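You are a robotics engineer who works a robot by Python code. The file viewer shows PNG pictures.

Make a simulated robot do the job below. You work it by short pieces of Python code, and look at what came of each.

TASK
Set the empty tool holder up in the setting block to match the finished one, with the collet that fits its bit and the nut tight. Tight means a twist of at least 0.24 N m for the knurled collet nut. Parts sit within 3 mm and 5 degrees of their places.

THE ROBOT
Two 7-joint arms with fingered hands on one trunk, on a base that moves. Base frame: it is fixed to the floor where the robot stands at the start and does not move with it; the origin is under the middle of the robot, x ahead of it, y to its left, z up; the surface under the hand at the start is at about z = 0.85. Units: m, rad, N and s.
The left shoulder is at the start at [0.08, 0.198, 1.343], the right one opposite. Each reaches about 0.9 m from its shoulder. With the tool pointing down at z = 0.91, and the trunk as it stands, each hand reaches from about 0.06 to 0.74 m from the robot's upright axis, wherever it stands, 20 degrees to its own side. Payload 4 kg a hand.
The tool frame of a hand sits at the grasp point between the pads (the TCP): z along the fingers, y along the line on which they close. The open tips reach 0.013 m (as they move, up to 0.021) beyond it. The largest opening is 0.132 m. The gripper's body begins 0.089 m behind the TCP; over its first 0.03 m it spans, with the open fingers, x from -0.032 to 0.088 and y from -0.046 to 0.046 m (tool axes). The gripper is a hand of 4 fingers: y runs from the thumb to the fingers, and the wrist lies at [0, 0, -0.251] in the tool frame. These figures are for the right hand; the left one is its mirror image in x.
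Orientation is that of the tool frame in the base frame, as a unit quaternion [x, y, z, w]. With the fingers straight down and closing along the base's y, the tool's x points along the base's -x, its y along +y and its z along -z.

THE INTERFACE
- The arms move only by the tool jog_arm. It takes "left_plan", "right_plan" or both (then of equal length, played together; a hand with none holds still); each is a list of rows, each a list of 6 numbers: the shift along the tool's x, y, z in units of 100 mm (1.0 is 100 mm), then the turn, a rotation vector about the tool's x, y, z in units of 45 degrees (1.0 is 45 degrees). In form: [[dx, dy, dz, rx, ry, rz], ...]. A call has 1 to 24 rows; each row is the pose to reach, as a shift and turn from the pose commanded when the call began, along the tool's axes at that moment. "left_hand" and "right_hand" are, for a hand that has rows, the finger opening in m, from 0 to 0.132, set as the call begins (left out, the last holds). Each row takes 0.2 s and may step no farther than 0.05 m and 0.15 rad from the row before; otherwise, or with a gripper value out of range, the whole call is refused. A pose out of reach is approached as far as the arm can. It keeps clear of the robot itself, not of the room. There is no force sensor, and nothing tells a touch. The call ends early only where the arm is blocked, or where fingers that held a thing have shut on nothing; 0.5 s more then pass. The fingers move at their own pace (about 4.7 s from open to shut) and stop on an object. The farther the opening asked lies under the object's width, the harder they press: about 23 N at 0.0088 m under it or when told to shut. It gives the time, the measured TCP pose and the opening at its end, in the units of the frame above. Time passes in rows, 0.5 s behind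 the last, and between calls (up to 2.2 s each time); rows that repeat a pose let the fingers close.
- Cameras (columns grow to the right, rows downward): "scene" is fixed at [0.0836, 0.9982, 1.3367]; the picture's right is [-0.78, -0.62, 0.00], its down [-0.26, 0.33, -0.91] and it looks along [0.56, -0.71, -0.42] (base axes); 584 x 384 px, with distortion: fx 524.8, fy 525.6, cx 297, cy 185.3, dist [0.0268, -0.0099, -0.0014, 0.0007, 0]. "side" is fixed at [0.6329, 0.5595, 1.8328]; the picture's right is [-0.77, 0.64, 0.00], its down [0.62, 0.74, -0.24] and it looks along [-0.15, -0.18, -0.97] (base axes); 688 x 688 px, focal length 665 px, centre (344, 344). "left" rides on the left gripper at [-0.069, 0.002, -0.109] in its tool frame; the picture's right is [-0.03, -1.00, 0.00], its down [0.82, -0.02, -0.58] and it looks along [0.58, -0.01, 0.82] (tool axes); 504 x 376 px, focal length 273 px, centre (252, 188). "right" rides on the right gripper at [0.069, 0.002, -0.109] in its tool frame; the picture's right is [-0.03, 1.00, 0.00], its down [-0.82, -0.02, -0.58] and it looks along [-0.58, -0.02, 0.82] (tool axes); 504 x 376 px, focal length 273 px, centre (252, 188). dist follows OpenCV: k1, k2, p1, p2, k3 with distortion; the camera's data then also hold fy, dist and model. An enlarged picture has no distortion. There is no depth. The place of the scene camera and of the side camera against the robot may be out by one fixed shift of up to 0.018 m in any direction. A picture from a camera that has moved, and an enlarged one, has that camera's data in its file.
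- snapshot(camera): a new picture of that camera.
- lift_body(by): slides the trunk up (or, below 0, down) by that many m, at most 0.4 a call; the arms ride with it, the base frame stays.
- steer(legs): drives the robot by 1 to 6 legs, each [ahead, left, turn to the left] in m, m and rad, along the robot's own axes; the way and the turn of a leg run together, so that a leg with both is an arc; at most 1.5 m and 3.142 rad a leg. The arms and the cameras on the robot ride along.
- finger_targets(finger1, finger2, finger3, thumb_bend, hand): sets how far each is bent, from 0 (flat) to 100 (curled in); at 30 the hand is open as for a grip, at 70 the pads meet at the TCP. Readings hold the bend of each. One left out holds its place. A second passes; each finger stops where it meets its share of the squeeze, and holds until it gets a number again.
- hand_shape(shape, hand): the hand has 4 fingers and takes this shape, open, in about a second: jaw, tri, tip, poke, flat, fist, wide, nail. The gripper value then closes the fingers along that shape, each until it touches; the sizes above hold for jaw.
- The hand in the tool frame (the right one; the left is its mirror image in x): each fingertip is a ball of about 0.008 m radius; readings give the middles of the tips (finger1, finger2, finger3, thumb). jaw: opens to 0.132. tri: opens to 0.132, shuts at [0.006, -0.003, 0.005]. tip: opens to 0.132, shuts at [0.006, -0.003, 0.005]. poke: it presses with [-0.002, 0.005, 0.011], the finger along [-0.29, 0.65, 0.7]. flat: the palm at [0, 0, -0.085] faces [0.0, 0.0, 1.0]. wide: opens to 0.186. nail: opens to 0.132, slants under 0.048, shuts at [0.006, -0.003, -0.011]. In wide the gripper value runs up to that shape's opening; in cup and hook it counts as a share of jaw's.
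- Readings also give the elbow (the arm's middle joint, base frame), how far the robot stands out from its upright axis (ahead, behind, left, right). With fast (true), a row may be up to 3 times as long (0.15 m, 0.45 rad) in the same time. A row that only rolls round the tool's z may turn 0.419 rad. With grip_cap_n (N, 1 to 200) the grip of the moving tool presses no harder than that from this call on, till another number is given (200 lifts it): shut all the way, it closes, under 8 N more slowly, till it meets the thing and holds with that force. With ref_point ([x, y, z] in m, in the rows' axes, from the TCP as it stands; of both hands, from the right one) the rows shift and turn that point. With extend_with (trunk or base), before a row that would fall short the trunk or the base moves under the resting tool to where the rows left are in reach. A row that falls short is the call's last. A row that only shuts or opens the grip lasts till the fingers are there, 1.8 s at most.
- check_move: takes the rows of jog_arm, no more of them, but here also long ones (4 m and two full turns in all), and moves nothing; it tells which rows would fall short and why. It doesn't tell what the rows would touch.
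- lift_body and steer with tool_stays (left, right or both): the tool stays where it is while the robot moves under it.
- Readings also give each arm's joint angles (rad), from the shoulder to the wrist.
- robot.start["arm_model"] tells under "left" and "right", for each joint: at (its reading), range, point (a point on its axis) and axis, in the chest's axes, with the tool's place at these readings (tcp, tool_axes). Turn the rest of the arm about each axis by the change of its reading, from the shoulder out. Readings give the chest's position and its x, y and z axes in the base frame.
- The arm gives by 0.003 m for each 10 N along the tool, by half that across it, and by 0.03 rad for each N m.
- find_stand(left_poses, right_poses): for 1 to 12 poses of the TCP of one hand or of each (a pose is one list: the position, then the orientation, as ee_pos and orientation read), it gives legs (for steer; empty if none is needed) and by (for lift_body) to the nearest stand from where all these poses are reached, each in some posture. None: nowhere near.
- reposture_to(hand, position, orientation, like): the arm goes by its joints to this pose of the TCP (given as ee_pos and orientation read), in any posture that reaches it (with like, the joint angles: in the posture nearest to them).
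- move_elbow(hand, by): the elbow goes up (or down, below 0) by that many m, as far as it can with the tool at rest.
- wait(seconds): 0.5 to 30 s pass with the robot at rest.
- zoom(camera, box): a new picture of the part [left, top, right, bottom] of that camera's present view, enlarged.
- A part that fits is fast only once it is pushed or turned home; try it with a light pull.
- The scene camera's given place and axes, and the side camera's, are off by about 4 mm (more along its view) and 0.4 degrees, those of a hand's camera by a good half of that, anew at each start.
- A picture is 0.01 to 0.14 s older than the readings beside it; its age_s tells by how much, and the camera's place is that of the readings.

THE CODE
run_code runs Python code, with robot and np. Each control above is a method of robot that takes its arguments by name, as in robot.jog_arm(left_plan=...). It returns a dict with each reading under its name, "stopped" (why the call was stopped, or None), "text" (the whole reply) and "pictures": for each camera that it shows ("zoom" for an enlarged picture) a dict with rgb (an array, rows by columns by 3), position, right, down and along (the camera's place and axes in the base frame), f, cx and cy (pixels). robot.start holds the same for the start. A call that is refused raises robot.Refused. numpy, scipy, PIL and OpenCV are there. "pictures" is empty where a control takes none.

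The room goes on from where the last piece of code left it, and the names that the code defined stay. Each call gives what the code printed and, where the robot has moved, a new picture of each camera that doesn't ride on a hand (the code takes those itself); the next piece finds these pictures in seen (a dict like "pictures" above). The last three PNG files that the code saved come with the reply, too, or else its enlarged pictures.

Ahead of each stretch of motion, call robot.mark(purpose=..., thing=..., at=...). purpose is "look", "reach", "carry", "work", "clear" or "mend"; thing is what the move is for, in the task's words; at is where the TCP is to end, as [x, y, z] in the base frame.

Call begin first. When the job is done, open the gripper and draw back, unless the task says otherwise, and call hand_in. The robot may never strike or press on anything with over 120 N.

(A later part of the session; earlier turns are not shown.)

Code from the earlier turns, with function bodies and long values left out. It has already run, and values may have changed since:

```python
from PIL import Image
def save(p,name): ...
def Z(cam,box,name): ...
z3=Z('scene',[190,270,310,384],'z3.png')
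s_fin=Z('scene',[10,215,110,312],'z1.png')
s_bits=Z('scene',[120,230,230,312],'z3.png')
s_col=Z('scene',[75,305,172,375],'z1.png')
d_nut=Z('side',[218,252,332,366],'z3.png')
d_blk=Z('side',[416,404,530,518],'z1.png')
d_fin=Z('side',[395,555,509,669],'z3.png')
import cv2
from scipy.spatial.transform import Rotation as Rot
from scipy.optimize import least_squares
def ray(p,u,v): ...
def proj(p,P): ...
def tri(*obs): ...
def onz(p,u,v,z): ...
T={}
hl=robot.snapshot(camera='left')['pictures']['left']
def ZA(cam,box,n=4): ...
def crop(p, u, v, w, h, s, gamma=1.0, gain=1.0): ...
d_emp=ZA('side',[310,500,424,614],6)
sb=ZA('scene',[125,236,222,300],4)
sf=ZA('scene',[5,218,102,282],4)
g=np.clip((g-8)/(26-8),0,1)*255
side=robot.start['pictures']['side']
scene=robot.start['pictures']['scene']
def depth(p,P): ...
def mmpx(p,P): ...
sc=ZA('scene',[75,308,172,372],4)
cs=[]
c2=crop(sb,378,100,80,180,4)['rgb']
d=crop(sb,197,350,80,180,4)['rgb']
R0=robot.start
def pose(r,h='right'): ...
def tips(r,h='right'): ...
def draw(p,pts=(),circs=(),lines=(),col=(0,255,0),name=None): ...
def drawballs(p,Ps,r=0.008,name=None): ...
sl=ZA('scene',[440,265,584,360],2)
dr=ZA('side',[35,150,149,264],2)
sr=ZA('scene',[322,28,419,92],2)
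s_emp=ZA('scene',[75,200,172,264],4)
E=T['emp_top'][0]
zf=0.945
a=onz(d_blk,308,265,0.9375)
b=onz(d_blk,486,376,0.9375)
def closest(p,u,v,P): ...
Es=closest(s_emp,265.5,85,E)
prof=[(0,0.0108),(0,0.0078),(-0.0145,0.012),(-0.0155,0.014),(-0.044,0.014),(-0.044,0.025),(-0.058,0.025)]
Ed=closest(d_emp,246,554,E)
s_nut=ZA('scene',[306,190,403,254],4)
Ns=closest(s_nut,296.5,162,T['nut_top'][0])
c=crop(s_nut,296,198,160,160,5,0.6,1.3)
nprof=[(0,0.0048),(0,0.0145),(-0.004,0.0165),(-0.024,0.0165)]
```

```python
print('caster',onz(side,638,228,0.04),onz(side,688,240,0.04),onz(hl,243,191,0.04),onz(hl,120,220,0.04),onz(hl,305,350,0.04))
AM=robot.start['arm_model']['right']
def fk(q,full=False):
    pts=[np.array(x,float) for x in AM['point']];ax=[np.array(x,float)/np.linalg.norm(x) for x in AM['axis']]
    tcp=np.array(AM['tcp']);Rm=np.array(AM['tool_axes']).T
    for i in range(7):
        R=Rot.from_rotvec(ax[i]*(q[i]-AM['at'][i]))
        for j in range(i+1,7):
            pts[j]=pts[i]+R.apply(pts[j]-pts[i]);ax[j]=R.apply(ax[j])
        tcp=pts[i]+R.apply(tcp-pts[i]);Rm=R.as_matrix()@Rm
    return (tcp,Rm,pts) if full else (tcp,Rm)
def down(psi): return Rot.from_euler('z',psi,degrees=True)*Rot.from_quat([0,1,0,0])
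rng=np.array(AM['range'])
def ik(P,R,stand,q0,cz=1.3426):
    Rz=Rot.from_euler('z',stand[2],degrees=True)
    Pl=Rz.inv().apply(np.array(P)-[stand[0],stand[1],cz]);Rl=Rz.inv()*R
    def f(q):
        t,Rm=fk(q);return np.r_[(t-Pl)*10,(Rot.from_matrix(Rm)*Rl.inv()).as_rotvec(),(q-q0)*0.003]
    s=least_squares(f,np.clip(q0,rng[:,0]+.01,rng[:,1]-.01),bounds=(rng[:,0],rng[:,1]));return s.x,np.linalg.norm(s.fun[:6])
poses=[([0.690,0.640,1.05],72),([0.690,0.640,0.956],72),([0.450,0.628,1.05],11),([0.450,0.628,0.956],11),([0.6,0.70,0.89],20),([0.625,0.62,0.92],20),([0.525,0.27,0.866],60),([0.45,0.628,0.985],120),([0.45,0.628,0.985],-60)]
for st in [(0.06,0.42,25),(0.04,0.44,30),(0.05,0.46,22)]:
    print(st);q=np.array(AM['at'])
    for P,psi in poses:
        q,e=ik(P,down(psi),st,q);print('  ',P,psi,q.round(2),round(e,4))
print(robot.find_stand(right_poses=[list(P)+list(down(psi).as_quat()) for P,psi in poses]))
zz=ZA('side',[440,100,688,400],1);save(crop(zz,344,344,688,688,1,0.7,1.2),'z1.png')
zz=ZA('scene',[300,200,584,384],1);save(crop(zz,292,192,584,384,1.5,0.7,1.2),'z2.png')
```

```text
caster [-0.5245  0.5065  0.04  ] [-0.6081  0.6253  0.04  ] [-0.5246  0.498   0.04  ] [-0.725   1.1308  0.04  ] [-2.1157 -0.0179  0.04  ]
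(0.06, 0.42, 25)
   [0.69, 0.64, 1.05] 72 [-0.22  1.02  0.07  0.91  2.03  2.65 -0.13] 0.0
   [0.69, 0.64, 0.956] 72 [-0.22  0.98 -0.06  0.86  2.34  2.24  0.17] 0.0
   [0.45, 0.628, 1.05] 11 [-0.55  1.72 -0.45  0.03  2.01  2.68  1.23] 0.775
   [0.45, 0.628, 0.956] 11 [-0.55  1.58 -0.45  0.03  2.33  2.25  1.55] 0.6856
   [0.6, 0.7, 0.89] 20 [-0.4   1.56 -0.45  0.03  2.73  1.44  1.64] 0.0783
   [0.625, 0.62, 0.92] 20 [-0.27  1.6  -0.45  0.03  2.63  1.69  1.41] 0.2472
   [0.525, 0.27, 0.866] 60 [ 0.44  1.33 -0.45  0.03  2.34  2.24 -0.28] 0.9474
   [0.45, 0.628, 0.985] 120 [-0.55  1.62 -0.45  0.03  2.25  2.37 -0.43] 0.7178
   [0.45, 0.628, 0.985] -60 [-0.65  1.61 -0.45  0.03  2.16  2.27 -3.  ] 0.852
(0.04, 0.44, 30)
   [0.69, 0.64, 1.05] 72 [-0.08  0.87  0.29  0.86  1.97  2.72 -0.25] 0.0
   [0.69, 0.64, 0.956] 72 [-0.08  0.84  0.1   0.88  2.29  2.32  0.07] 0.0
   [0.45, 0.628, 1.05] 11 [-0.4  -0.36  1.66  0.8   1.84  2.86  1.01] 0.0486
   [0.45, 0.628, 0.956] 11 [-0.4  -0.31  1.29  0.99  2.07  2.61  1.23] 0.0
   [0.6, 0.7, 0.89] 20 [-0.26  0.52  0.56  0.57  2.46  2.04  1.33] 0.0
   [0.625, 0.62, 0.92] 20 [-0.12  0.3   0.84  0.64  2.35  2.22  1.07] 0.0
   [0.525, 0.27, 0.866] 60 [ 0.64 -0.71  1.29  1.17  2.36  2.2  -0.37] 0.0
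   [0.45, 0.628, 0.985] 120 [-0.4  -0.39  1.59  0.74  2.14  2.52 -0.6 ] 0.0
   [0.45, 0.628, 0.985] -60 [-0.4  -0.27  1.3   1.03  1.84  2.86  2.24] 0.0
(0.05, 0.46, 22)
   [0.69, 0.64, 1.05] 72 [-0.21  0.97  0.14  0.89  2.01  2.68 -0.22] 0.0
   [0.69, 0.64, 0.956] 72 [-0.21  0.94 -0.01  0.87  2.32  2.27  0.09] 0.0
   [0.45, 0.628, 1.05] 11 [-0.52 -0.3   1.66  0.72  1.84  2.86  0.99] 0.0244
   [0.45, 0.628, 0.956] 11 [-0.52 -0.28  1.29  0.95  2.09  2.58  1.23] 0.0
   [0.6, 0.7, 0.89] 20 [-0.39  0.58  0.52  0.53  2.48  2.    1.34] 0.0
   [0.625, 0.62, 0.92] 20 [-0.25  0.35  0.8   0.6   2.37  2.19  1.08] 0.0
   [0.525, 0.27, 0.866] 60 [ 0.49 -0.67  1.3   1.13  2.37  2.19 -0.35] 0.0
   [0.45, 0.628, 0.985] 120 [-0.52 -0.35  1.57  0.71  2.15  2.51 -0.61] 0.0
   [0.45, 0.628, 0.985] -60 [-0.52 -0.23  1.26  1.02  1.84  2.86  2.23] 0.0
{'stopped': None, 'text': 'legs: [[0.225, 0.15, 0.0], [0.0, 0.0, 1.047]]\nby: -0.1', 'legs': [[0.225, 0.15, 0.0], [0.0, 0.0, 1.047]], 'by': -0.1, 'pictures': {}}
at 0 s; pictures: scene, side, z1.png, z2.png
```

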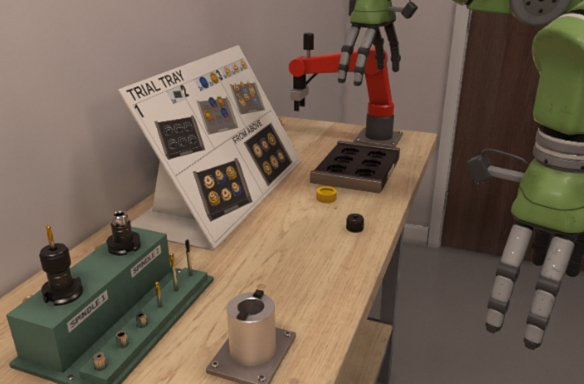

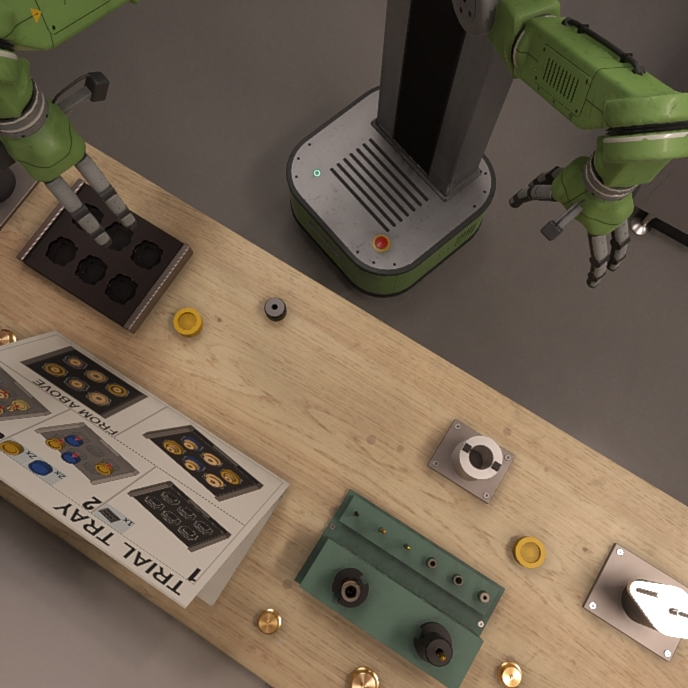

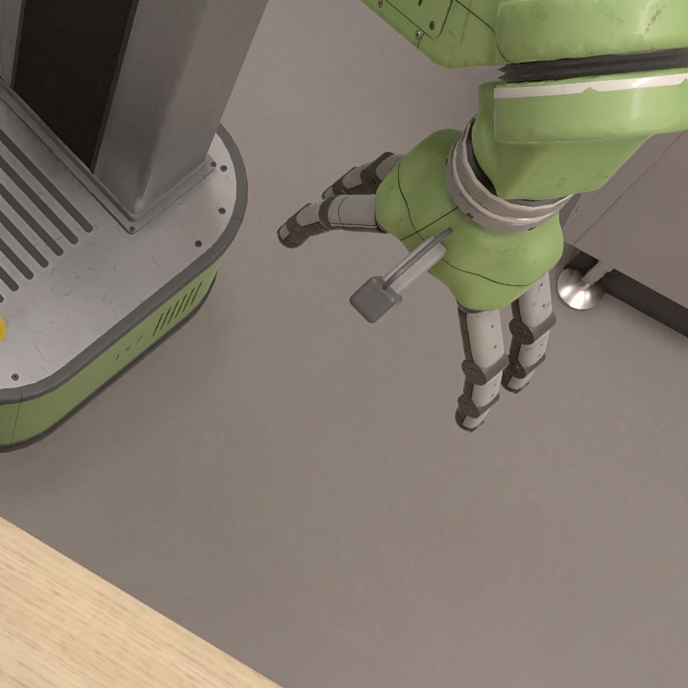

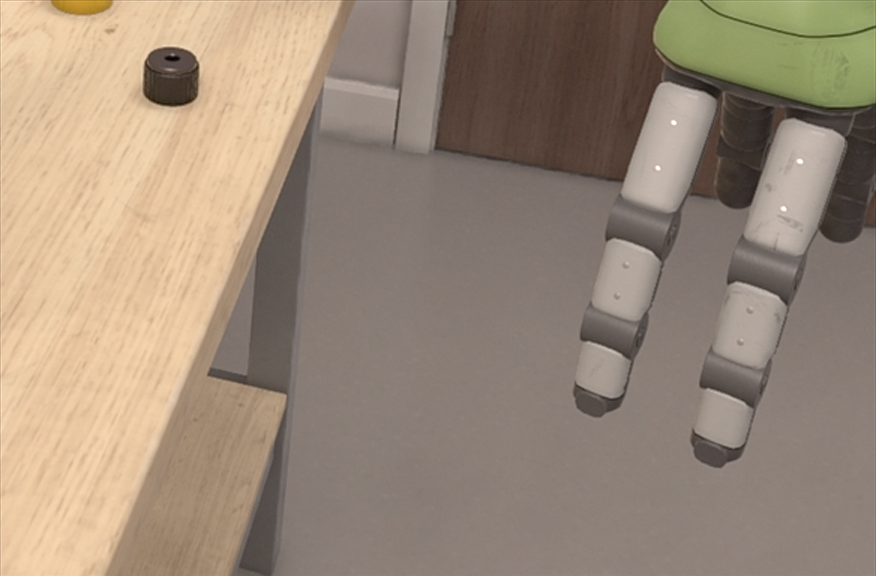

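```python
x0,y0,h0=R0['robot x, y, heading']
th=np.radians(30)-h0
d=Rot.from_euler('z',-h0).apply([0.08-x0,0.365-y0,0])[:2]
V=np.array([[np.sin(th),-(1-np.cos(th))],[1-np.cos(th),np.sin(th)]])/th
leg=list(np.linalg.solve(V,d))+[th];print(leg)
robot.mark(purpose='reach',thing='empty tool holder',at=[0.593,0.737,1.087])
r=robot.steer(legs=[[float(x) for x in leg]])
print(r['text'])
hr=robot.snapshot(camera='right')['pictures']['right']; save(hr,'z1.png')
```

```text
[np.float64(0.17092044268446074), np.float64(0.3349443569717881), np.float64(0.5195987755982988)]
time: 3.1
left_ee_pos: [-0.0142, 0.8631, 0.9849]
left_orientation: [-0.26, 0.966, -0.001, -0.001]
left_gripper_width: 0.1319
left_shape: jaw
left_bend: [30.0, 30.0, 30.0, 30.0]
left_fingertips: [[-0.0177, 0.0743, 0.0048], [0.0182, 0.0736, 0.005], [0.0181, -0.074, 0.0053], [-0.0178, -0.0742, 0.0049]]
left_joint angles: [1.253, -0.878, 1.552, 1.386, 1.847, 2.861, 2.164]
left_elbow: [0.0453, 0.5814, 1.1265]
right_ee_pos: [0.5888, 0.7431, 1.0874]
right_orientation: [-0.262, 0.965, -0.001, -0.001]
right_gripper_width: 0.1321
right_shape: jaw
right_bend: [30.0, 30.0, 30.0, 30.0]
right_fingertips: [[0.0177, 0.074, 0.0046], [-0.0182, 0.0739, 0.0048], [-0.0177, -0.0744, 0.0056], [0.0172, -0.0741, 0.005]]
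right_joint angles: [-0.447, 1.166, -0.045, 0.913, 1.936, 2.763, 0.812]
right_elbow: [0.4245, 0.5015, 1.2354]
trunk travel left (down, up): [-0.752, 0.088]
robot x, y, heading: [0.0802, 0.3634, 0.527]
stands out: [0.694, 0.275, 0.558, 0.285]
chest position: [0.0785, 0.3692, 1.3432]
chest axes: [[0.864, 0.5034, -0.0025], [-0.5034, 0.864, -0.0021], [0.0011, 0.0031, 1.0]]
at 3 s; pictures: scene, side, z1.png
```

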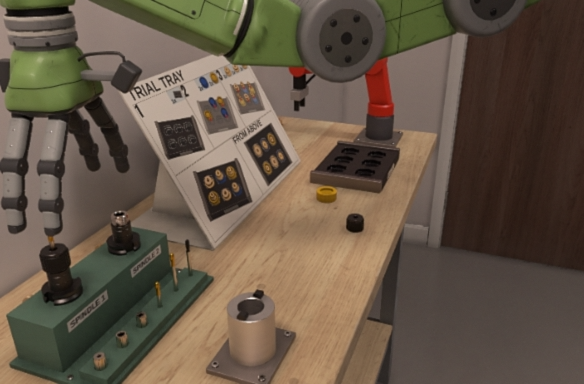

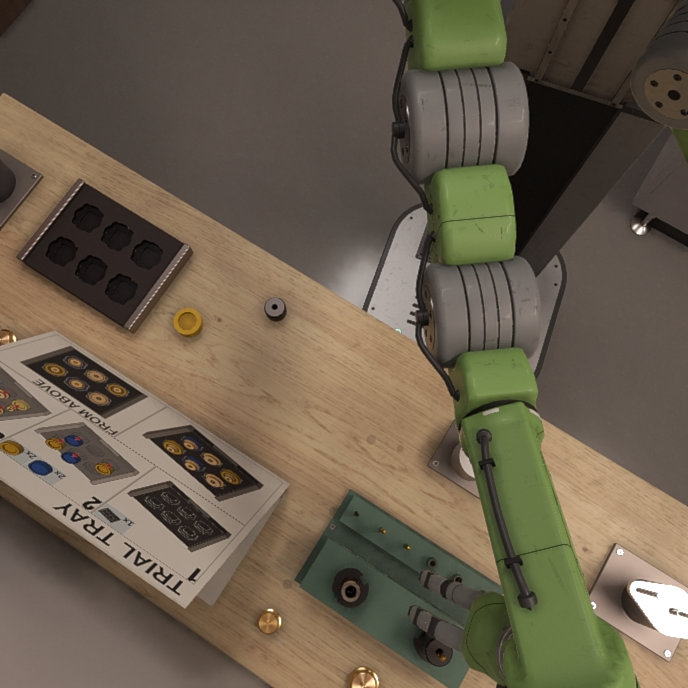

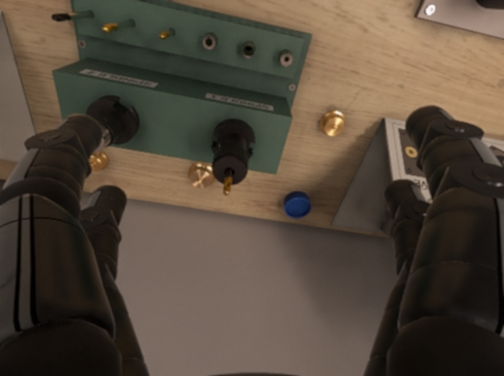

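```python
from scipy.ndimage import map_coordinates,gaussian_filter
CAMSZ={'scene':(584,384),'side':(688,688),'right':(504,376)}
def ZP(cam,P,zoom=6,n=2,base=None):
    b=base or robot.snapshot(camera=cam)['pictures'][cam]
    u,v=proj(b,P);W,H=CAMSZ[cam];w=int(round(W/zoom));h=int(round(H/zoom))
    l=int(np.clip(round(u-w/2),0,W-w));t=int(np.clip(round(v-h/2),0,H-h))
    p=ZA(cam,[l,t,l+w,t+h],n);p['cam']=cam;return p
def mosaic(ims,name,cols=3):
    H=max(i.shape[0] for i in ims);W=max(i.shape[1] for i in ims)
    rows=(len(ims)+cols-1)//cols;M=np.zeros((rows*H,min(cols,len(ims))*W,3),np.uint8)
    for k,i in enumerate(ims):M[(k//cols)*H:(k//cols)*H+i.shape[0],(k%cols)*W:(k%cols)*W+i.shape[1]]=np.clip(i,0,255)
    Image.fromarray(M).save(name)
r1=r;hr1=hr
dz=np.array([0,0,-0.005])
H1={}
T['rscr1']=(onz(d_emp,138,160,0.865),0);T['rscr2']=(onz(d_fin,518.5,416.5,0.865),0)
for k in ('col_mid','col_big','col_small','fin_nut','rscr1','rscr2'):
    H1[k]=ZP('right',T[k][0]+dz,6,2,hr1)
mosaic([draw(H1[k],[T[k][0]+dz]) for k in H1],'z1.png')
print({k:v for k,v in H1['col_mid'].items() if k!='rgb'})
print({k:v for k,v in hr1.items() if k!='rgb'})
```

```text
{'position': array([0.5281, 0.7098, 1.1977]), 'right': array([-0.4821,  0.8761, -0.0008]), 'down': array([0.7158, 0.3944, 0.5762]), 'along': array([ 0.5052,  0.2772, -0.8173]), 'f': 1630.9, 'cx': 508.6, 'cy': 1020.6, 'age_s': 0.046, 'cam': 'right'}
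{'position': array([0.5281, 0.7098, 1.1977]), 'right': array([-0.4821,  0.8761, -0.0008]), 'down': array([0.7158, 0.3944, 0.5762]), 'along': array([ 0.5052,  0.2772, -0.8173]), 'f': 273.3, 'cx': 252.0, 'cy': 188.0, 'age_s': 0.046}
at 3 s; pictures: z1.png
```

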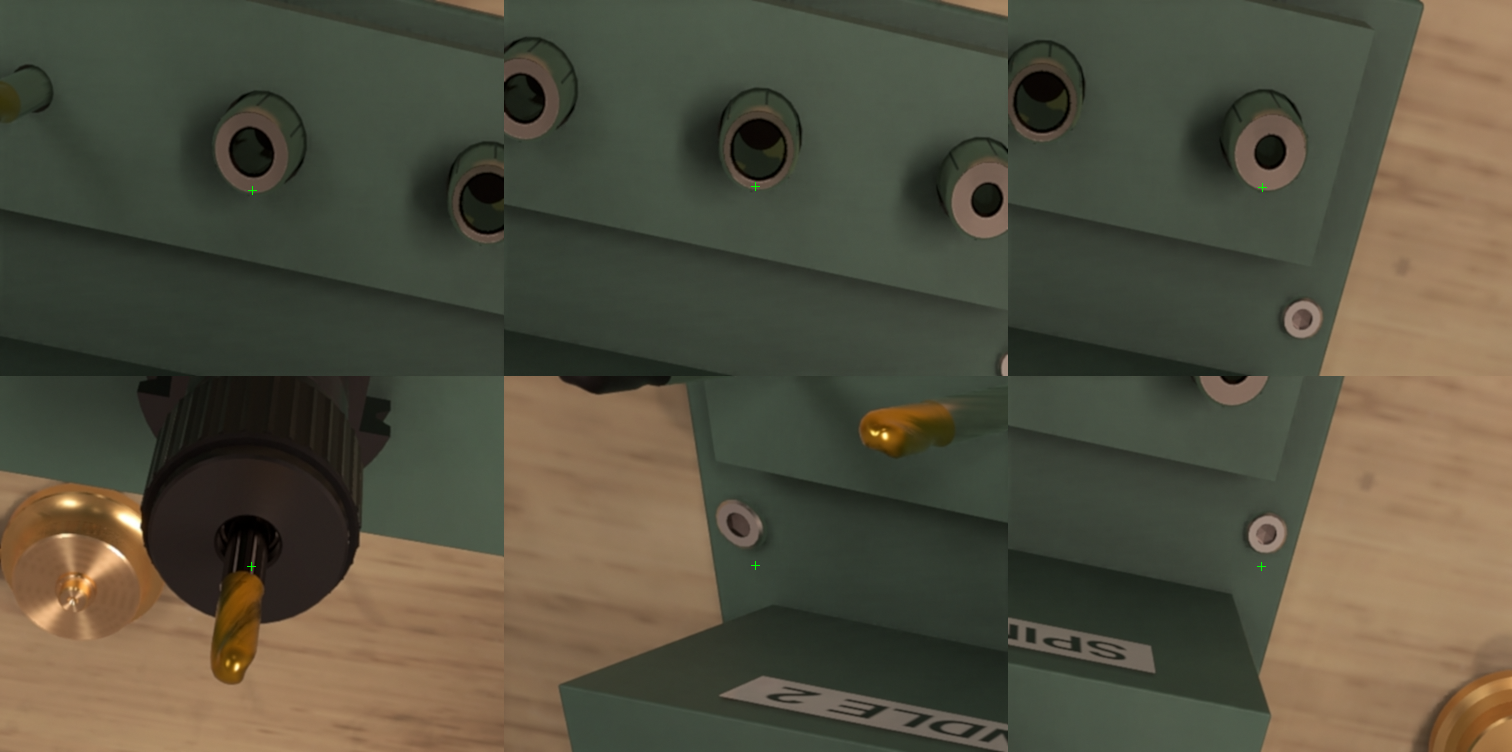

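```python
tp=tips(r1)
sr1=ZP('scene',tp[:2].mean(0)+[0,0,0.035],4,2,scene)
dr1=ZP('side',tp[2:].mean(0)+[0,0,0.04],6,2,side)
rs=ZP('scene',T['rscr2'][0],6,2,scene)
mosaic([drawballs(crop(sr1,200,192,400,384,2),tp),drawballs(dr1,tp)],'z1.png')
HF=[ZP('right',P,3,2,hr1) for P in tp]
mosaic([drawballs(crop(p,252,188,504,376,1,0.7,1.3),tp) for p in HF],'z2.png',2)
draw(rs,[T['rscr2'][0]],name='z3.png')
```

```text
at 3 s; pictures: z1.png, z2.png, z3.png
```

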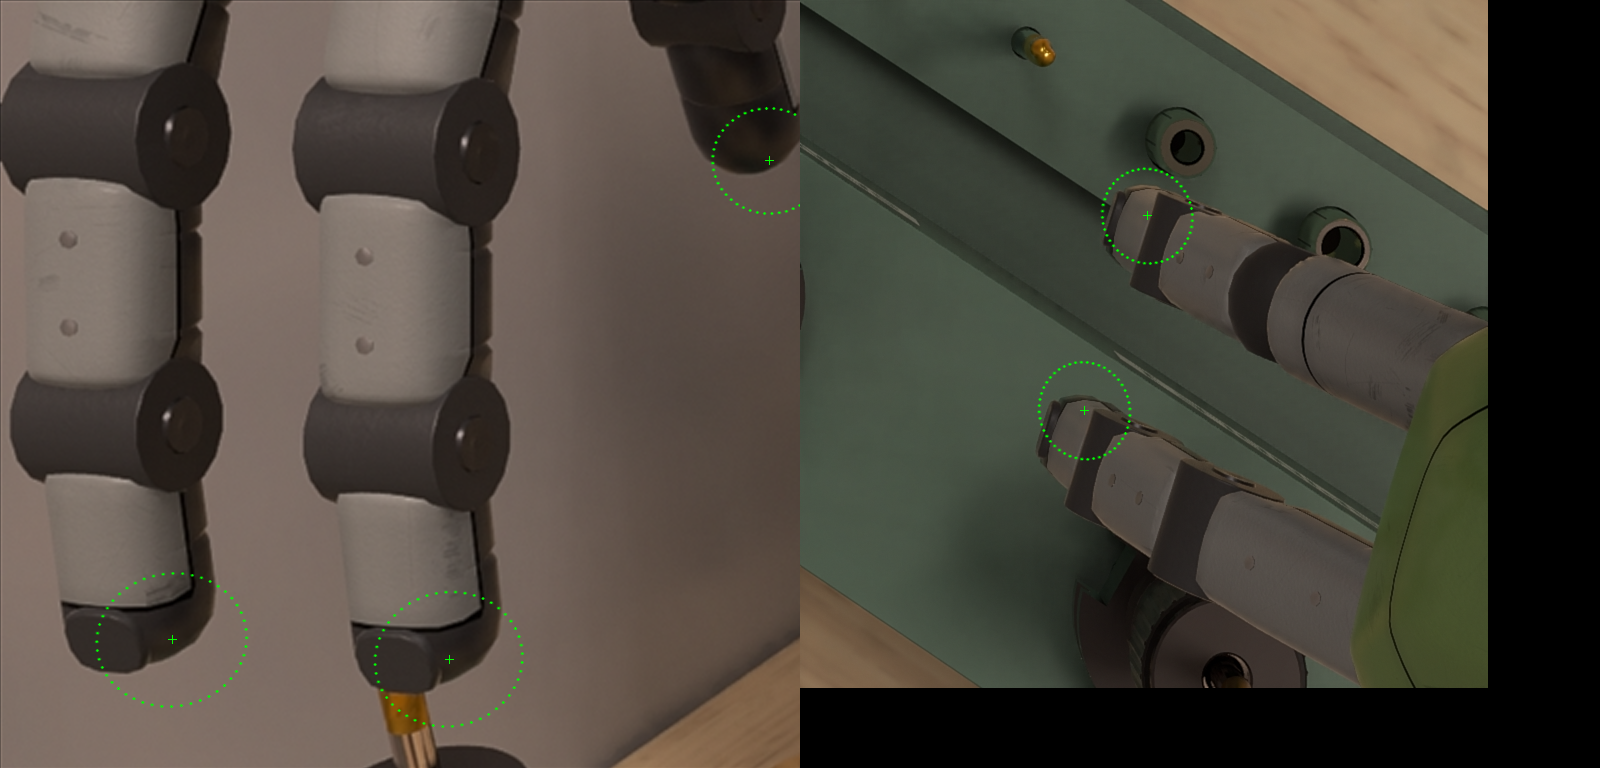

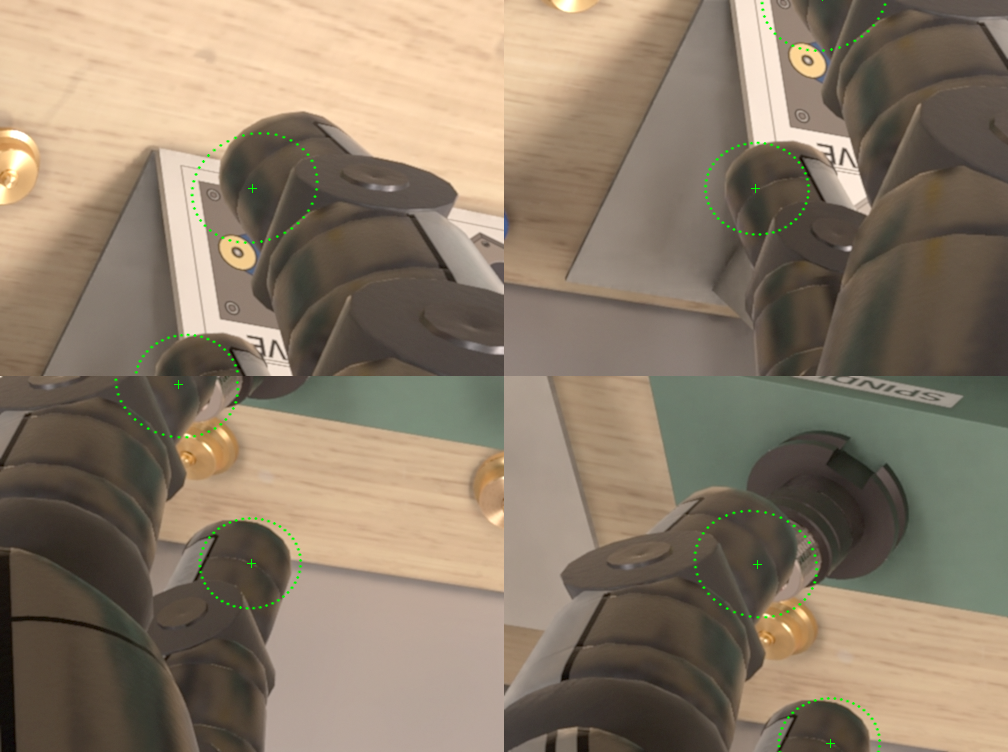

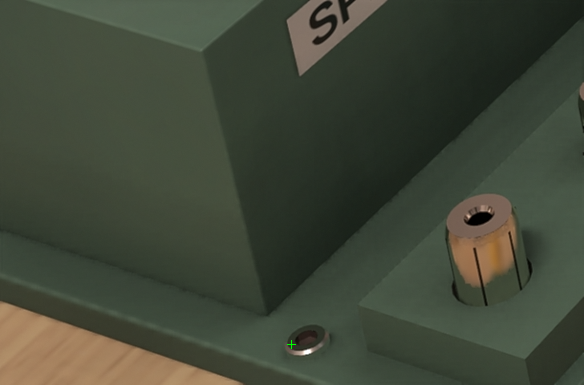

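```python
for p in (z3,s_emp,s_bits,s_col,s_fin,s_nut,sl,sr,sr1,rs,sb,sf,sc,scene): p['cam']='scene'
for p in (d_blk,d_emp,d_fin,d_nut,dr,dr1,side): p['cam']='side'
POSE={'L0':pose(R0,'left'),'R0':pose(R0),'R1':pose(r1)}
OBS=[] # (name,pic,u,v,posekey)
def ob(n,p,u,v,k=None,s=1.0): OBS.append((n,p,u,v,k,s))
for n,a,b in [('blk_top',(z3,294.5,124),(d_blk,393,321.5)),('scr1',(z3,419,213),(d_blk,252,135)),('scr2',(z3,174,316),(d_blk,424,550)),('scr3',(z3,332,362),(d_blk,554,322)),
 ('emp_top',(s_emp,265.5,85),(d_emp,246,554)),('bit_black',(s_bits,348,51),(d_emp,285,86)),('bit_long',(s_bits,276,116),(d_emp,444,189)),('bit_short',(s_bits,207,251),(d_emp,595,289)),
 ('hole_black',(s_bits,364.5,211),(d_emp,280,83)),('hole_long',(s_bits,296.5,282),(d_emp,429,181)),('hole_short',(s_bits,221,358),(d_emp,579,279)),
 ('col_mid',(s_col,385.5,51),(d_fin,228,52)),('col_big',(s_col,277.5,160),(d_fin,384.5,154)),('col_small',(s_col,157.5,278),(d_fin,543.5,258)),
 ('fin_nut',(s_fin,232,138),(d_fin,268,588)),('fin_tip',(s_fin,212.5,50),(d_fin,291,624)),('nut_top',(s_nut,296.5,162),(d_nut,342.5,331.5)),
 ('rscr1',(sb,326,206),(d_emp,138,160)),('rscr2',(rs,307,339),(d_fin,518.5,416.5)),('rc1',(s_emp,549,202),(d_emp,115,233)),('rc2',(rs,205,51),(d_fin,537,520))]:
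    s=3 if n.startswith(('bit','fin_tip','rc')) else 1
    ob(n,*a,s=s);ob(n,*b,s=s)
for n,k,u,v,s in [('col_mid','col_mid',251.5,151.5,1),('col_big','col_big',255,149.5,1),('col_small','col_small',262,151.5,1),('fin_nut','fin_nut',248.5,165,2),('fin_tip','fin_nut',233,285,4),('rscr1','rscr1',235,147,1),('rscr2','rscr2',258.5,158,1),('bit_long','rscr1',381,57,5),('rc1','rscr1',55,308,3),('rc2','rscr2',262,338,3)]:
    ob(n,H1[k],u,v,'R1',s)
HOB=[] # (feature,sx,sy,pic,u,v,pose)
c1=crop(sr1,200,192,400,384,2)
for f,sx,sy,p,u,v,k in [('m1',-1,1,sl,254.5,77,'L0'),('m2',-1,1,sl,242.5,117.5,'L0'),('m1',1,1,sl,416.5,136,'L0'),('m2',1,1,sl,404,177.5,'L0'),
 ('p1',1,1,dr,330,123,'R0'),('p2',1,1,dr,382,189,'R0'),('m1',1,1,dr,480,315,'R0'),('m2',1,1,dr,507.5,351,'R0'),('p1',-1,1,dr,157,244,'R0'),('p2',-1,1,dr,213,310.5,'R0'),('m1',-1,1,dr,317.5,433,'R0'),('m2',-1,1,dr,346.5,467.5,'R0'),
 ('p1',-1,1,sr,175,30,'R0'),('p2',-1,1,sr,160,69,'R0'),('m1',-1,1,sr,127,168,'R0'),('m2',-1,1,sr,123,196,'R0'),('p1',1,1,sr,273,39,'R0'),('p2',1,1,sr,259,80,'R0'),
 ('m1',-1,1,c1,68.5,239.5,'R1'),('m2',-1,1,c1,69,327,'R1'),('m1',1,1,c1,364.5,256.5,'R1'),('m2',1,1,c1,364.5,345,'R1'),('jm',-1,1,c1,188,136,'R1'),('jd',-1,1,c1,183,426,'R1'),('jm',1,1,c1,481,150,'R1'),('jd',1,1,c1,476,444,'R1'),
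 ('m2',-1,-1,dr1,312,480.5,'R1'),('m1',-1,-1,dr1,339,497,'R1'),('p2',-1,-1,dr1,450,563,'R1'),('p1',-1,-1,dr1,516,598,'R1'),
 ('jd',1,1,HF[0],376,175,'R1'),('jm',1,1,HF[0],468,312,'R1'),('jd',-1,1,HF[1],331,231,'R1'),('jd',-1,-1,HF[2],182,235,'R1'),('jd',1,-1,HF[3],135,176,'R1')]:
    HOB.append((f,sx,sy,p,u,v,k))
SAMEZ=[('col_mid','col_big'),('col_big','col_small'),('scr1','scr2'),('scr2','scr3'),('bit_black','bit_long'),('rc1','rc2'),('rscr1','rscr2'),('hole_black','hole_long'),('hole_long','hole_short')]
VERT=[('bit_black','hole_black'),('bit_long','hole_long'),('bit_short','hole_short'),('fin_nut','fin_tip')]
HF0={'m1':[0,0.085,-0.035],'m2':[0,0.087,-0.025],'p1':[0,0.06,-0.08],'p2':[0,0.07,-0.065],'jm':[0.009,0.072,-0.05],'jd':[0.009,0.078,-0.018]}
CAL={}
def corr(p,k=None,S=None):
    S=S or CAL;q=dict(p);cam=p['cam']
    if cam=='right':
        Rt=POSE[k][1];c=S['c_right'];e=S.get('e_'+k,np.zeros(6))
        dR=Rot.from_rotvec(e[3:])*Rot.from_rotvec(Rt.apply(c[3:]))
        pos=p['position']+Rt.apply(c[:3]);pos=POSE[k][0]+e[:3]+Rot.from_rotvec(e[3:]).apply(pos-POSE[k][0])
    else:
        c=S['c_'+cam];dR=Rot.from_rotvec(c[3:]);pos=p['position']+c[:3]+S['shift']
    M=dR.as_matrix();q['position']=pos
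    for a in ('right','down','along'):q[a]=M@p[a]
    return q
def bundle(verbose=True):
    X={'shift':np.zeros(3),'c_scene':np.zeros(6),'c_side':np.zeros(6),'c_right':np.zeros(6)}
    for k in sorted(set([o[4] for o in OBS if o[4]]+[o[6] for o in HOB])):X['e_'+k]=np.zeros(6)
    for n in sorted(set(o[0] for o in OBS)):X[n]=tri(*[(o[1],o[2],o[3]) for o in OBS if o[0]==n])[0]
    for f in HF0:X['h_'+f]=np.array(HF0[f],float)
    for k in X:
        if k in CAL:X[k]=CAL[k].copy()
    keys=list(X);ix=np.cumsum([0]+[len(X[k]) for k in keys])
    def un(x):return {k:x[ix[i]:ix[i+1]] for i,k in enumerate(keys)}
    def res(x,show=False):
        S=un(x);out=[]
        for n,p,u,v,k,s in OBS:
            e=(proj(corr(p,k,S),S[n])-[u,v])/s;out.append(e)
            if show and np.abs(e).max()>1.8:print('  res',n,p['cam'],k,e*s)
        for f,sx,sy,p,u,v,k in HOB:
            h=S['h_'+f];e=S['e_'+k];P=POSE[k][0]+e[:3]+(Rot.from_rotvec(e[3:])*POSE[k][1]).apply([sx*0.018+h[0],sy*h[1],h[2]])
            q=corr(p,k,S);e=(proj(q,P)-[u,v])*mmpx(q,P)/0.3;out.append(e)
            if show and np.abs(e).max()>1.8:print('  hres',f,sx,sy,p['cam'],k,e*0.3)
        for a,b in SAMEZ:out.append([(S[a][2]-S[b][2])/0.0001])
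        for a,b in VERT:out.append((S[a][:2]-S[b][:2])/0.0003)
        for f in ('m1','m2','p1','p2'):out.append([S['h_'+f][0]/0.0001])
        out.append(S['shift']/0.01)
        for c in ('c_scene','c_side'):out.append(S[c]/np.r_[[0.004]*3,[0.006]*3])
        out.append(S['c_right']/np.r_[[0.002]*3,[0.0035]*3])
        for k in keys:
            if k.startswith('e_'):out.append(S[k]/np.r_[[0.0004]*3,[0.0012]*3])
        return np.concatenate(out)
    s=least_squares(res,np.concatenate([X[k] for k in keys]),x_scale=0.001,loss='soft_l1',f_scale=2,max_nfev=25)
    CAL.update(un(s.x));C=np.linalg.inv(s.jac.T@s.jac);SD=un(np.sqrt(np.diag(C)))
    res(s.x,True);print('cost',s.cost)
    if verbose:
        for k in keys:
            if verbose is True or k in verbose:print(k,CAL[k],(SD[k]*1000).round(1))
import time;t=time.time();bundle();print(time.time()-t)
```

```text
hres m1 -1 1 scene R0 [ 1.105  -0.6604]
  hres p2 1 1 scene R0 [-0.9741  0.1743]
  hres jm -1 1 scene R1 [0.5411 0.0981]
  hres jd 1 1 scene R1 [-0.5532 -0.2225]
  hres jm 1 1 right R1 [0.1178 0.6627]
  hres jd 1 -1 right R1 [0.5581 0.253 ]
cost 51.21295005614857
shift [-0.0011 -0.0027 -0.0086] [2.9 2.8 3.5]
c_scene [ 0.0015 -0.0001  0.0011 -0.0013 -0.0072 -0.    ] [2.9 2.8 2.9 1.  1.4 1. ]
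c_side [-0.0017 -0.0004 -0.0028  0.0024  0.0002  0.0001] [2.9 2.9 2.9 1.8 1.7 1. ]
c_right [-0.0046 -0.0001  0.0005  0.0044  0.0014  0.0005] [0.6 0.4 2.  2.  2.1 1.5]
e_L0 [ 0.0002 -0.0001  0.0003  0.0002 -0.     -0.0001] [0.4 0.4 0.4 1.2 1.2 1.2]
e_R0 [-0.0002  0.0002 -0.0002 -0.0001 -0.0003  0.    ] [0.4 0.4 0.4 1.2 1.2 1.2]
e_R1 [-0.     -0.0002 -0.0002 -0.0007 -0.0004  0.0006] [0.4 0.4 0.4 1.2 1.1 1.1]
bit_black [0.6229 0.5768 0.9355] [0.5 0.5 2.2]
bit_long [0.6108 0.615  0.9355] [0.5 0.5 2.2]
bit_short [0.5988 0.653  0.9138] [0.6 0.5 2.3]
blk_top [0.4499 0.6266 0.9303] [0.5 0.5 2.1]
col_big [0.5745 0.7291 0.8923] [0.5 0.5 2.1]
col_mid [0.5867 0.691  0.8924] [0.5 0.4 2.1]
col_small [0.5625 0.7671 0.8923] [0.5 0.5 2.1]
emp_top [0.6869 0.6388 0.9848] [0.4 0.4 2.1]
fin_nut [0.6505 0.7534 0.9963] [0.5 0.4 2.1]
fin_tip [0.6505 0.7535 1.0263] [0.5 0.5 2.2]
hole_black [0.6229 0.5769 0.8762] [0.5 0.4 2.1]
hole_long [0.6108 0.615  0.8762] [0.5 0.4 2.1]
hole_short [0.5989 0.653  0.8762] [0.5 0.5 2.1]
nut_top [0.5241 0.2733 0.8794] [0.6 0.6 2.1]
rc1 [0.6704 0.5767 0.931 ] [0.6 0.6 2.1]
rc2 [0.6008 0.7946 0.931 ] [0.6 0.6 2.1]
rscr1 [0.6589 0.5694 0.866 ] [0.5 0.5 2.1]
rscr2 [0.5875 0.7939 0.866 ] [0.5 0.5 2.1]
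scr1 [0.433  0.578  0.8666] [0.5 0.5 2.1]
scr2 [0.4672 0.6748 0.8666] [0.5 0.5 2.1]
scr3 [0.4081 0.6561 0.8666] [0.5 0.5 2.1]
h_m1 [-0.      0.0704 -0.0444] [0.1 0.4 2.1]
h_m2 [-0.      0.0739 -0.0351] [0.1 0.4 2.1]
h_p1 [ 0.      0.0469 -0.0841] [0.1 0.5 2.1]
h_p2 [ 0.0001  0.0557 -0.0727] [0.1 0.5 2.1]
h_jm [ 0.0093  0.0584 -0.0528] [0.4 0.4 2. ]
h_jd [ 0.0083  0.0701 -0.021 ] [0.4 0.3 2. ]
6.755736589431763
at 3 s; pictures: none, as the robot has not moved
```

```python
def shifted(dzz):
    S={k:v.copy() for k,v in CAL.items()};S['shift'][2]+=dzz;S['c_right'][2]-=dzz;return S
S=shifted(-0.005)
tp=tips(r1)
st=[ZP('scene',P,6,2,scene) for P in (tp[0],tp[2],tp[3])]
ims=[]
for p,P in zip(st,(tp[0],tp[2],tp[3])):
    q=corr(p,None,S);u,v=proj(q,P);ims.append(drawballs(crop(q,u,v-30,200,200,2,0.6,1.3),[P]))
for i in (0,1,2):
    q=corr(HF[i],'R1',S);u,v=proj(q,tp[i]);ims.append(drawballs(crop(q,u,v,200,200,2,0.6,1.3),[tp[i]]))
mosaic(ims,'z1.png')
```

```text
at 3 s; pictures: z1.png
```

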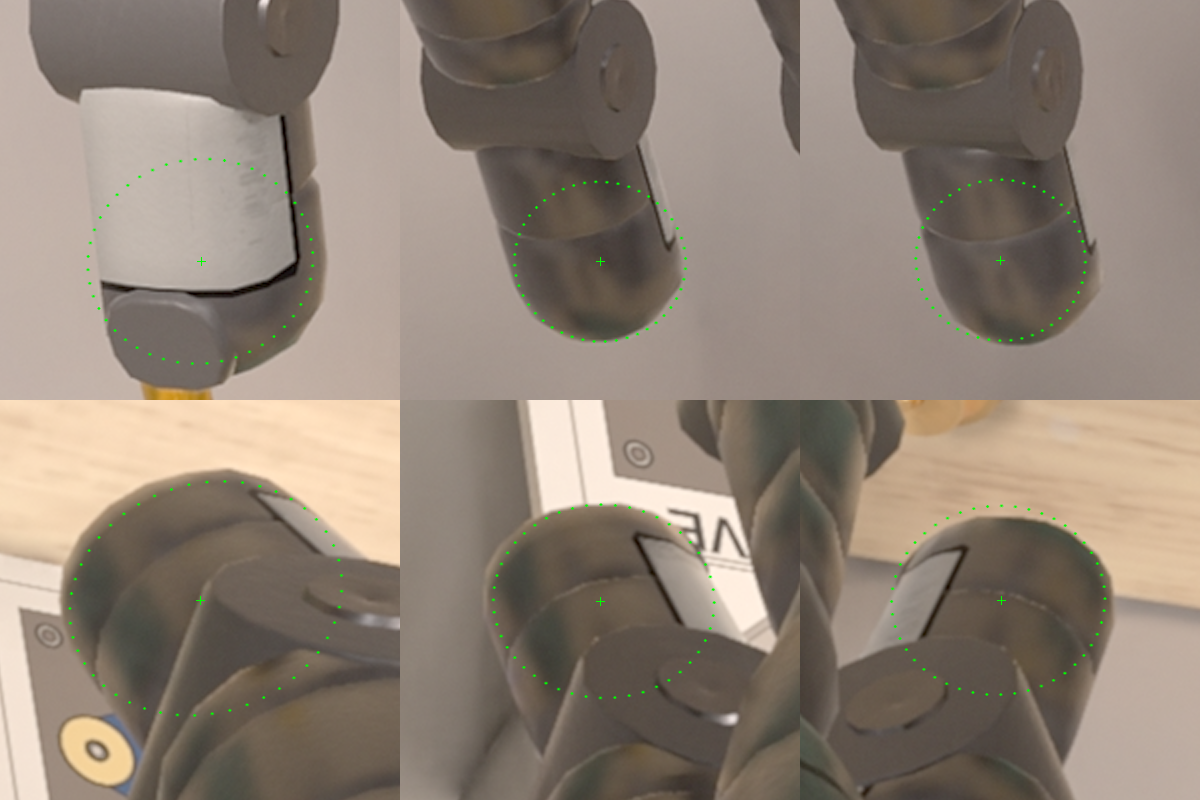

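```python
import inspect
HF0['tip']=[0,0.074,0.005]
for p,P,(sx,sy) in zip(st[1:],(tp[2],tp[3]),((-1,-1),(1,-1))):
    u,v=proj(corr(p,None,S),P);HOB.append(('tip',sx,sy,p,u+(1 if sx>0 else -1),v,'R1'))
for i,(sx,sy) in zip((0,1,2),((1,1),(-1,1),(-1,-1))):
    u,v=proj(corr(HF[i],'R1',S),tp[i]);HOB.append(('tip',sx,sy,HF[i],u,v,'R1'))
EXTRA=[lambda S:(S['h_tip']-[0,0.074,0.005])/0.0002]
def bundle(verbose=True):
    X={'shift':np.zeros(3),'c_scene':np.zeros(6),'c_side':np.zeros(6),'c_right':np.zeros(6)}
    for k in sorted(set([o[4] for o in OBS if o[4]]+[o[6] for o in HOB])):X['e_'+k]=np.zeros(6)
    for n in sorted(set(o[0] for o in OBS)):X[n]=CAL[n] if n in CAL else tri(*[(corr(o[1],o[4]),o[2],o[3]) for o in OBS if o[0]==n])[0]
    for f in HF0:X['h_'+f]=np.array(HF0[f],float)
    for k in X:
        if k in CAL:X[k]=CAL[k].copy()
    keys=list(X);ix=np.cumsum([0]+[len(X[k]) for k in keys])
    def un(x):return {k:x[ix[i]:ix[i+1]] for i,k in enumerate(keys)}
    def res(x,show=False):
        S=un(x);out=[]
        for n,p,u,v,k,s in OBS:
            e=(proj(corr(p,k,S),S[n])-[u,v])/s;out.append(e)
            if show and np.abs(e).max()>1.8:print('  res',n,p['cam'],k,e*s)
        for f,sx,sy,p,u,v,k in HOB:
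            h=S['h_'+f];e=S['e_'+k];P=POSE[k][0]+e[:3]+(Rot.from_rotvec(e[3:])*POSE[k][1]).apply([sx*0.018+h[0],sy*h[1],h[2]])
            q=corr(p,k,S);e=(proj(q,P)-[u,v])*mmpx(q,P)/0.35;out.append(e)
        for a,b in SAMEZ:out.append([(S[a][2]-S[b][2])/0.0001])
        for a,b in VERT:out.append((S[a][:2]-S[b][:2])/0.0003)
        for f in ('m1','m2','p1','p2'):out.append([S['h_'+f][0]/0.0001])
        for g in EXTRA:out.append(g(S))
        out.append(S['shift']/0.01)
        for c in ('c_scene','c_side'):out.append(S[c]/np.r_[[0.004]*3,[0.006]*3])
        out.append(S['c_right']/np.r_[[0.004]*3,[0.004]*3])
        for k in keys:
            if k.startswith('e_'):out.append(S[k]/np.r_[[0.0004]*3,[0.0012]*3])
        return np.concatenate(out)
    s=least_squares(res,np.concatenate([X[k] for k in keys]),x_scale=0.001,loss='soft_l1',f_scale=2,max_nfev=15)
    CAL.update(un(s.x));C=np.linalg.inv(s.jac.T@s.jac);SD=un(np.sqrt(np.diag(C)))
    res(s.x,True);print('cost',s.cost)
    for k in keys:
        if verbose is True or (verbose and k in verbose):print(k,CAL[k],(SD[k]*1000).round(1))
bundle(['c_right','emp_top','blk_top','col_mid','bit_long','nut_top'])

from scipy.interpolate import PchipInterpolator
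from scipy.spatial.transform import Slerp
CMD=[*pose(r1)]
LOG=[]
def yaw(R):
    x=R.apply([-1,0,0]);return np.degrees(np.arctan2(x[1],x[0]))
def rows_of(Ps,Rs):
    p0,Ri=CMD[0],CMD[1].inv()
    return [[float(x) for x in np.r_[Ri.apply(P-p0)/0.1,(Ri*R).as_rotvec()/(np.pi/4)]] for P,R in zip(Ps,Rs)]
def path(wps,R1=None,n=10,rot=(0,1),blend=0.02,hold=0):
    W=np.array([CMD[0]]+[np.array(w,float) for w in wps]);pts=[W[0]]
    for i in range(1,len(W)-1):
        a=W[i-1]-W[i];b=W[i+1]-W[i];la,lb=np.linalg.norm(a),np.linalg.norm(b)
        A=W[i]+a/la*min(blend,la/2);B=W[i]+b/lb*min(blend,lb/2)
        for t in np.linspace(0,1,9):pts.append((1-t)**2*A+2*t*(1-t)*W[i]+t*t*B)
    pts.append(W[-1]);pts=np.array(pts);s=np.r_[0,np.cumsum(np.linalg.norm(np.diff(pts,axis=0),axis=1)+1e-9)]
    t=np.arange(1,n+1)/n;f=t*t*(3-2*t)
    Ps=[np.array([np.interp(x*s[-1],s,pts[:,j]) for j in range(3)]) for x in f]
    R1=R1 or CMD[1];sl_=Slerp([0,1],Rot.concatenate([CMD[1],R1]))
    Rs=[sl_(np.clip((x-rot[0])/(rot[1]-rot[0]),0,1)) for x in f]
    return Ps+[Ps[-1]]*hold,Rs+[Rs[-1]]*hold
def report(r):
    p,R=pose(r)
    print('t',r['time'],'stopped',r['stopped'],'pos',p,'yaw %.2f'%yaw(R),'err mm',((p-CMD[0])*1000).round(1),'rot err mrad',((R*CMD[1].inv()).as_rotvec()*1000).round(1),'open',r['right_gripper_width'])
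    print('   q',r['right_joint angles'],'chest z',r['chest position'][2],'tips',r['right_fingertips'],r['right_bend'])
def play(PR,**kw):
    global r
    r=robot.jog_arm(right_plan=rows_of(*PR),**kw)
    CMD[0],CMD[1]=PR[0][-1],PR[1][-1];LOG.append((CMD[0],CMD[1],r));report(r)
    if r['stopped']:print(r['text'])
    return r
def check(PR):print(robot.check_move(right_plan=rows_of(*PR))['text'])
E=CAL['emp_top']
PR=path([[E[0]-0.01,E[1]+0.005,1.07],[E[0],E[1],1.012]],down(70),n=16,rot=(0,0.8),blend=0.04)
check(PR)
print(np.array(PR[0]))
```

```text
cost 45.884253268365256
c_right [-0.0045 -0.0001  0.0057  0.0057  0.0011 -0.0006] [0.4 0.4 0.4 1.8 2.  1.5]
bit_long [0.6109 0.6149 0.9305] [0.5 0.5 0.9]
blk_top [0.4499 0.6265 0.9252] [0.4 0.4 0.7]
col_mid [0.5868 0.6909 0.8873] [0.5 0.4 0.6]
emp_top [0.6869 0.6388 0.9799] [0.4 0.4 0.6]
nut_top [0.5243 0.273  0.8742] [0.5 0.6 0.7]
every row is in reach
right fingertips at the last pose, as now bent (base frame): [[0.61, 0.644, 1.007], [0.623, 0.678, 1.007], [0.762, 0.627, 1.008], [0.749, 0.593, 1.007]]
[[0.5902 0.7416 1.0871]
 [0.594  0.7372 1.0864]
 [0.6    0.7305 1.0852]
 [0.6078 0.7217 1.0837]
 [0.6169 0.7114 1.0818]
 [0.6272 0.6999 1.0798]
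 [0.6381 0.6875 1.0777]
 [0.6495 0.6748 1.0754]
 [0.6607 0.6623 1.0719]
 [0.6709 0.6514 1.0647]
 [0.6783 0.6441 1.0534]
 [0.682  0.6412 1.0403]
 [0.684  0.6403 1.0287]
 [0.6856 0.6395 1.0198]
 [0.6866 0.639  1.014 ]
 [0.6869 0.6388 1.012 ]]
at 3 s; pictures: scene, side
```

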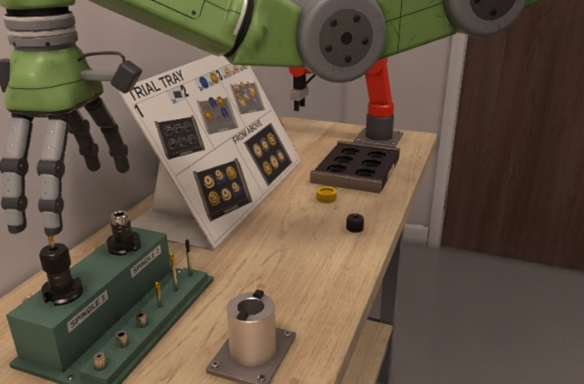

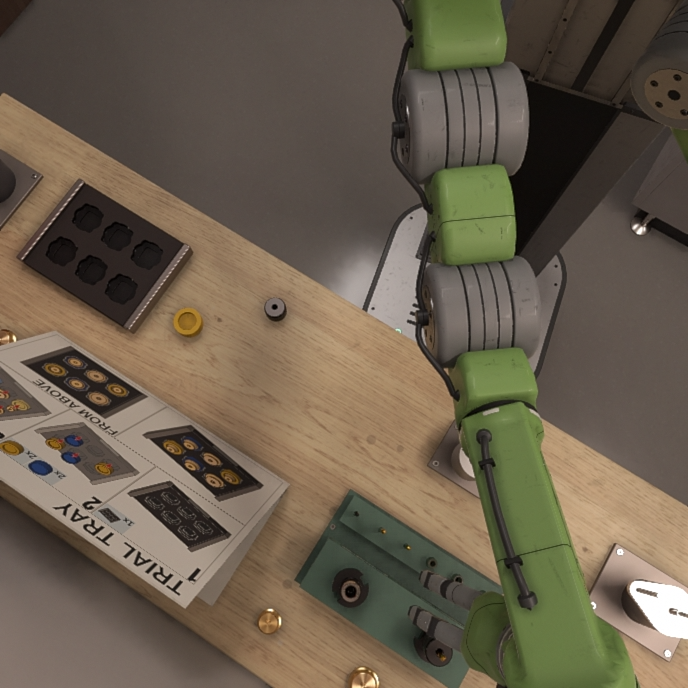

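```python
robot.mark(purpose='reach',thing='empty tool holder',at=[float(E[0]),float(E[1]),0.961])
play(PR,right_hand=0.028)
def snap(k):
    global hb
    POSE[k]=pose(r);hb=robot.snapshot(camera='right')['pictures']['right'];hb['cam']='right';return hb
snap('R2');r2=r
h2=ZP('right',E+[0,0,-0.015],2.5,2,corr(hb,'R2'))
s2=ZP('scene',E+[0,0,0.02],3,2,corr(scene))
prof=[(0,0.0105),(0,0.0075),(-0.014,0.0135),(-0.040,0.023)]
cs=[(E+[0,0,z],rr) for z,rr in prof]
q=corr(s2);q['rgb']=drawballs(q,tips(r))
q2=corr(hb,'R2');q2['rgb']=drawballs(q2,tips(r))
mosaic([draw(q2,circs=cs),draw(corr(h2,'R2'),circs=cs),draw(q,circs=cs)],'z1.png')
```

```text
t 7.4 stopped None pos [0.685  0.6355 1.0134] yaw 69.89 err mm [-1.9 -3.3  1.4] rot err mrad [ 2.8 -0.5 -1.9] open 0.0281
   q [-0.209, 0.937, 0.068, 0.951, 2.117, 2.553, 0.063] chest z 1.3428 tips [[0.0181, 0.022, 0.0059], [-0.0176, 0.0222, 0.0052], [-0.0176, -0.0223, 0.0057], [0.0178, -0.0223, 0.0053]] [62.0, 62.0, 62.0, 61.0]
at 7 s; pictures: scene, side, z1.png
```

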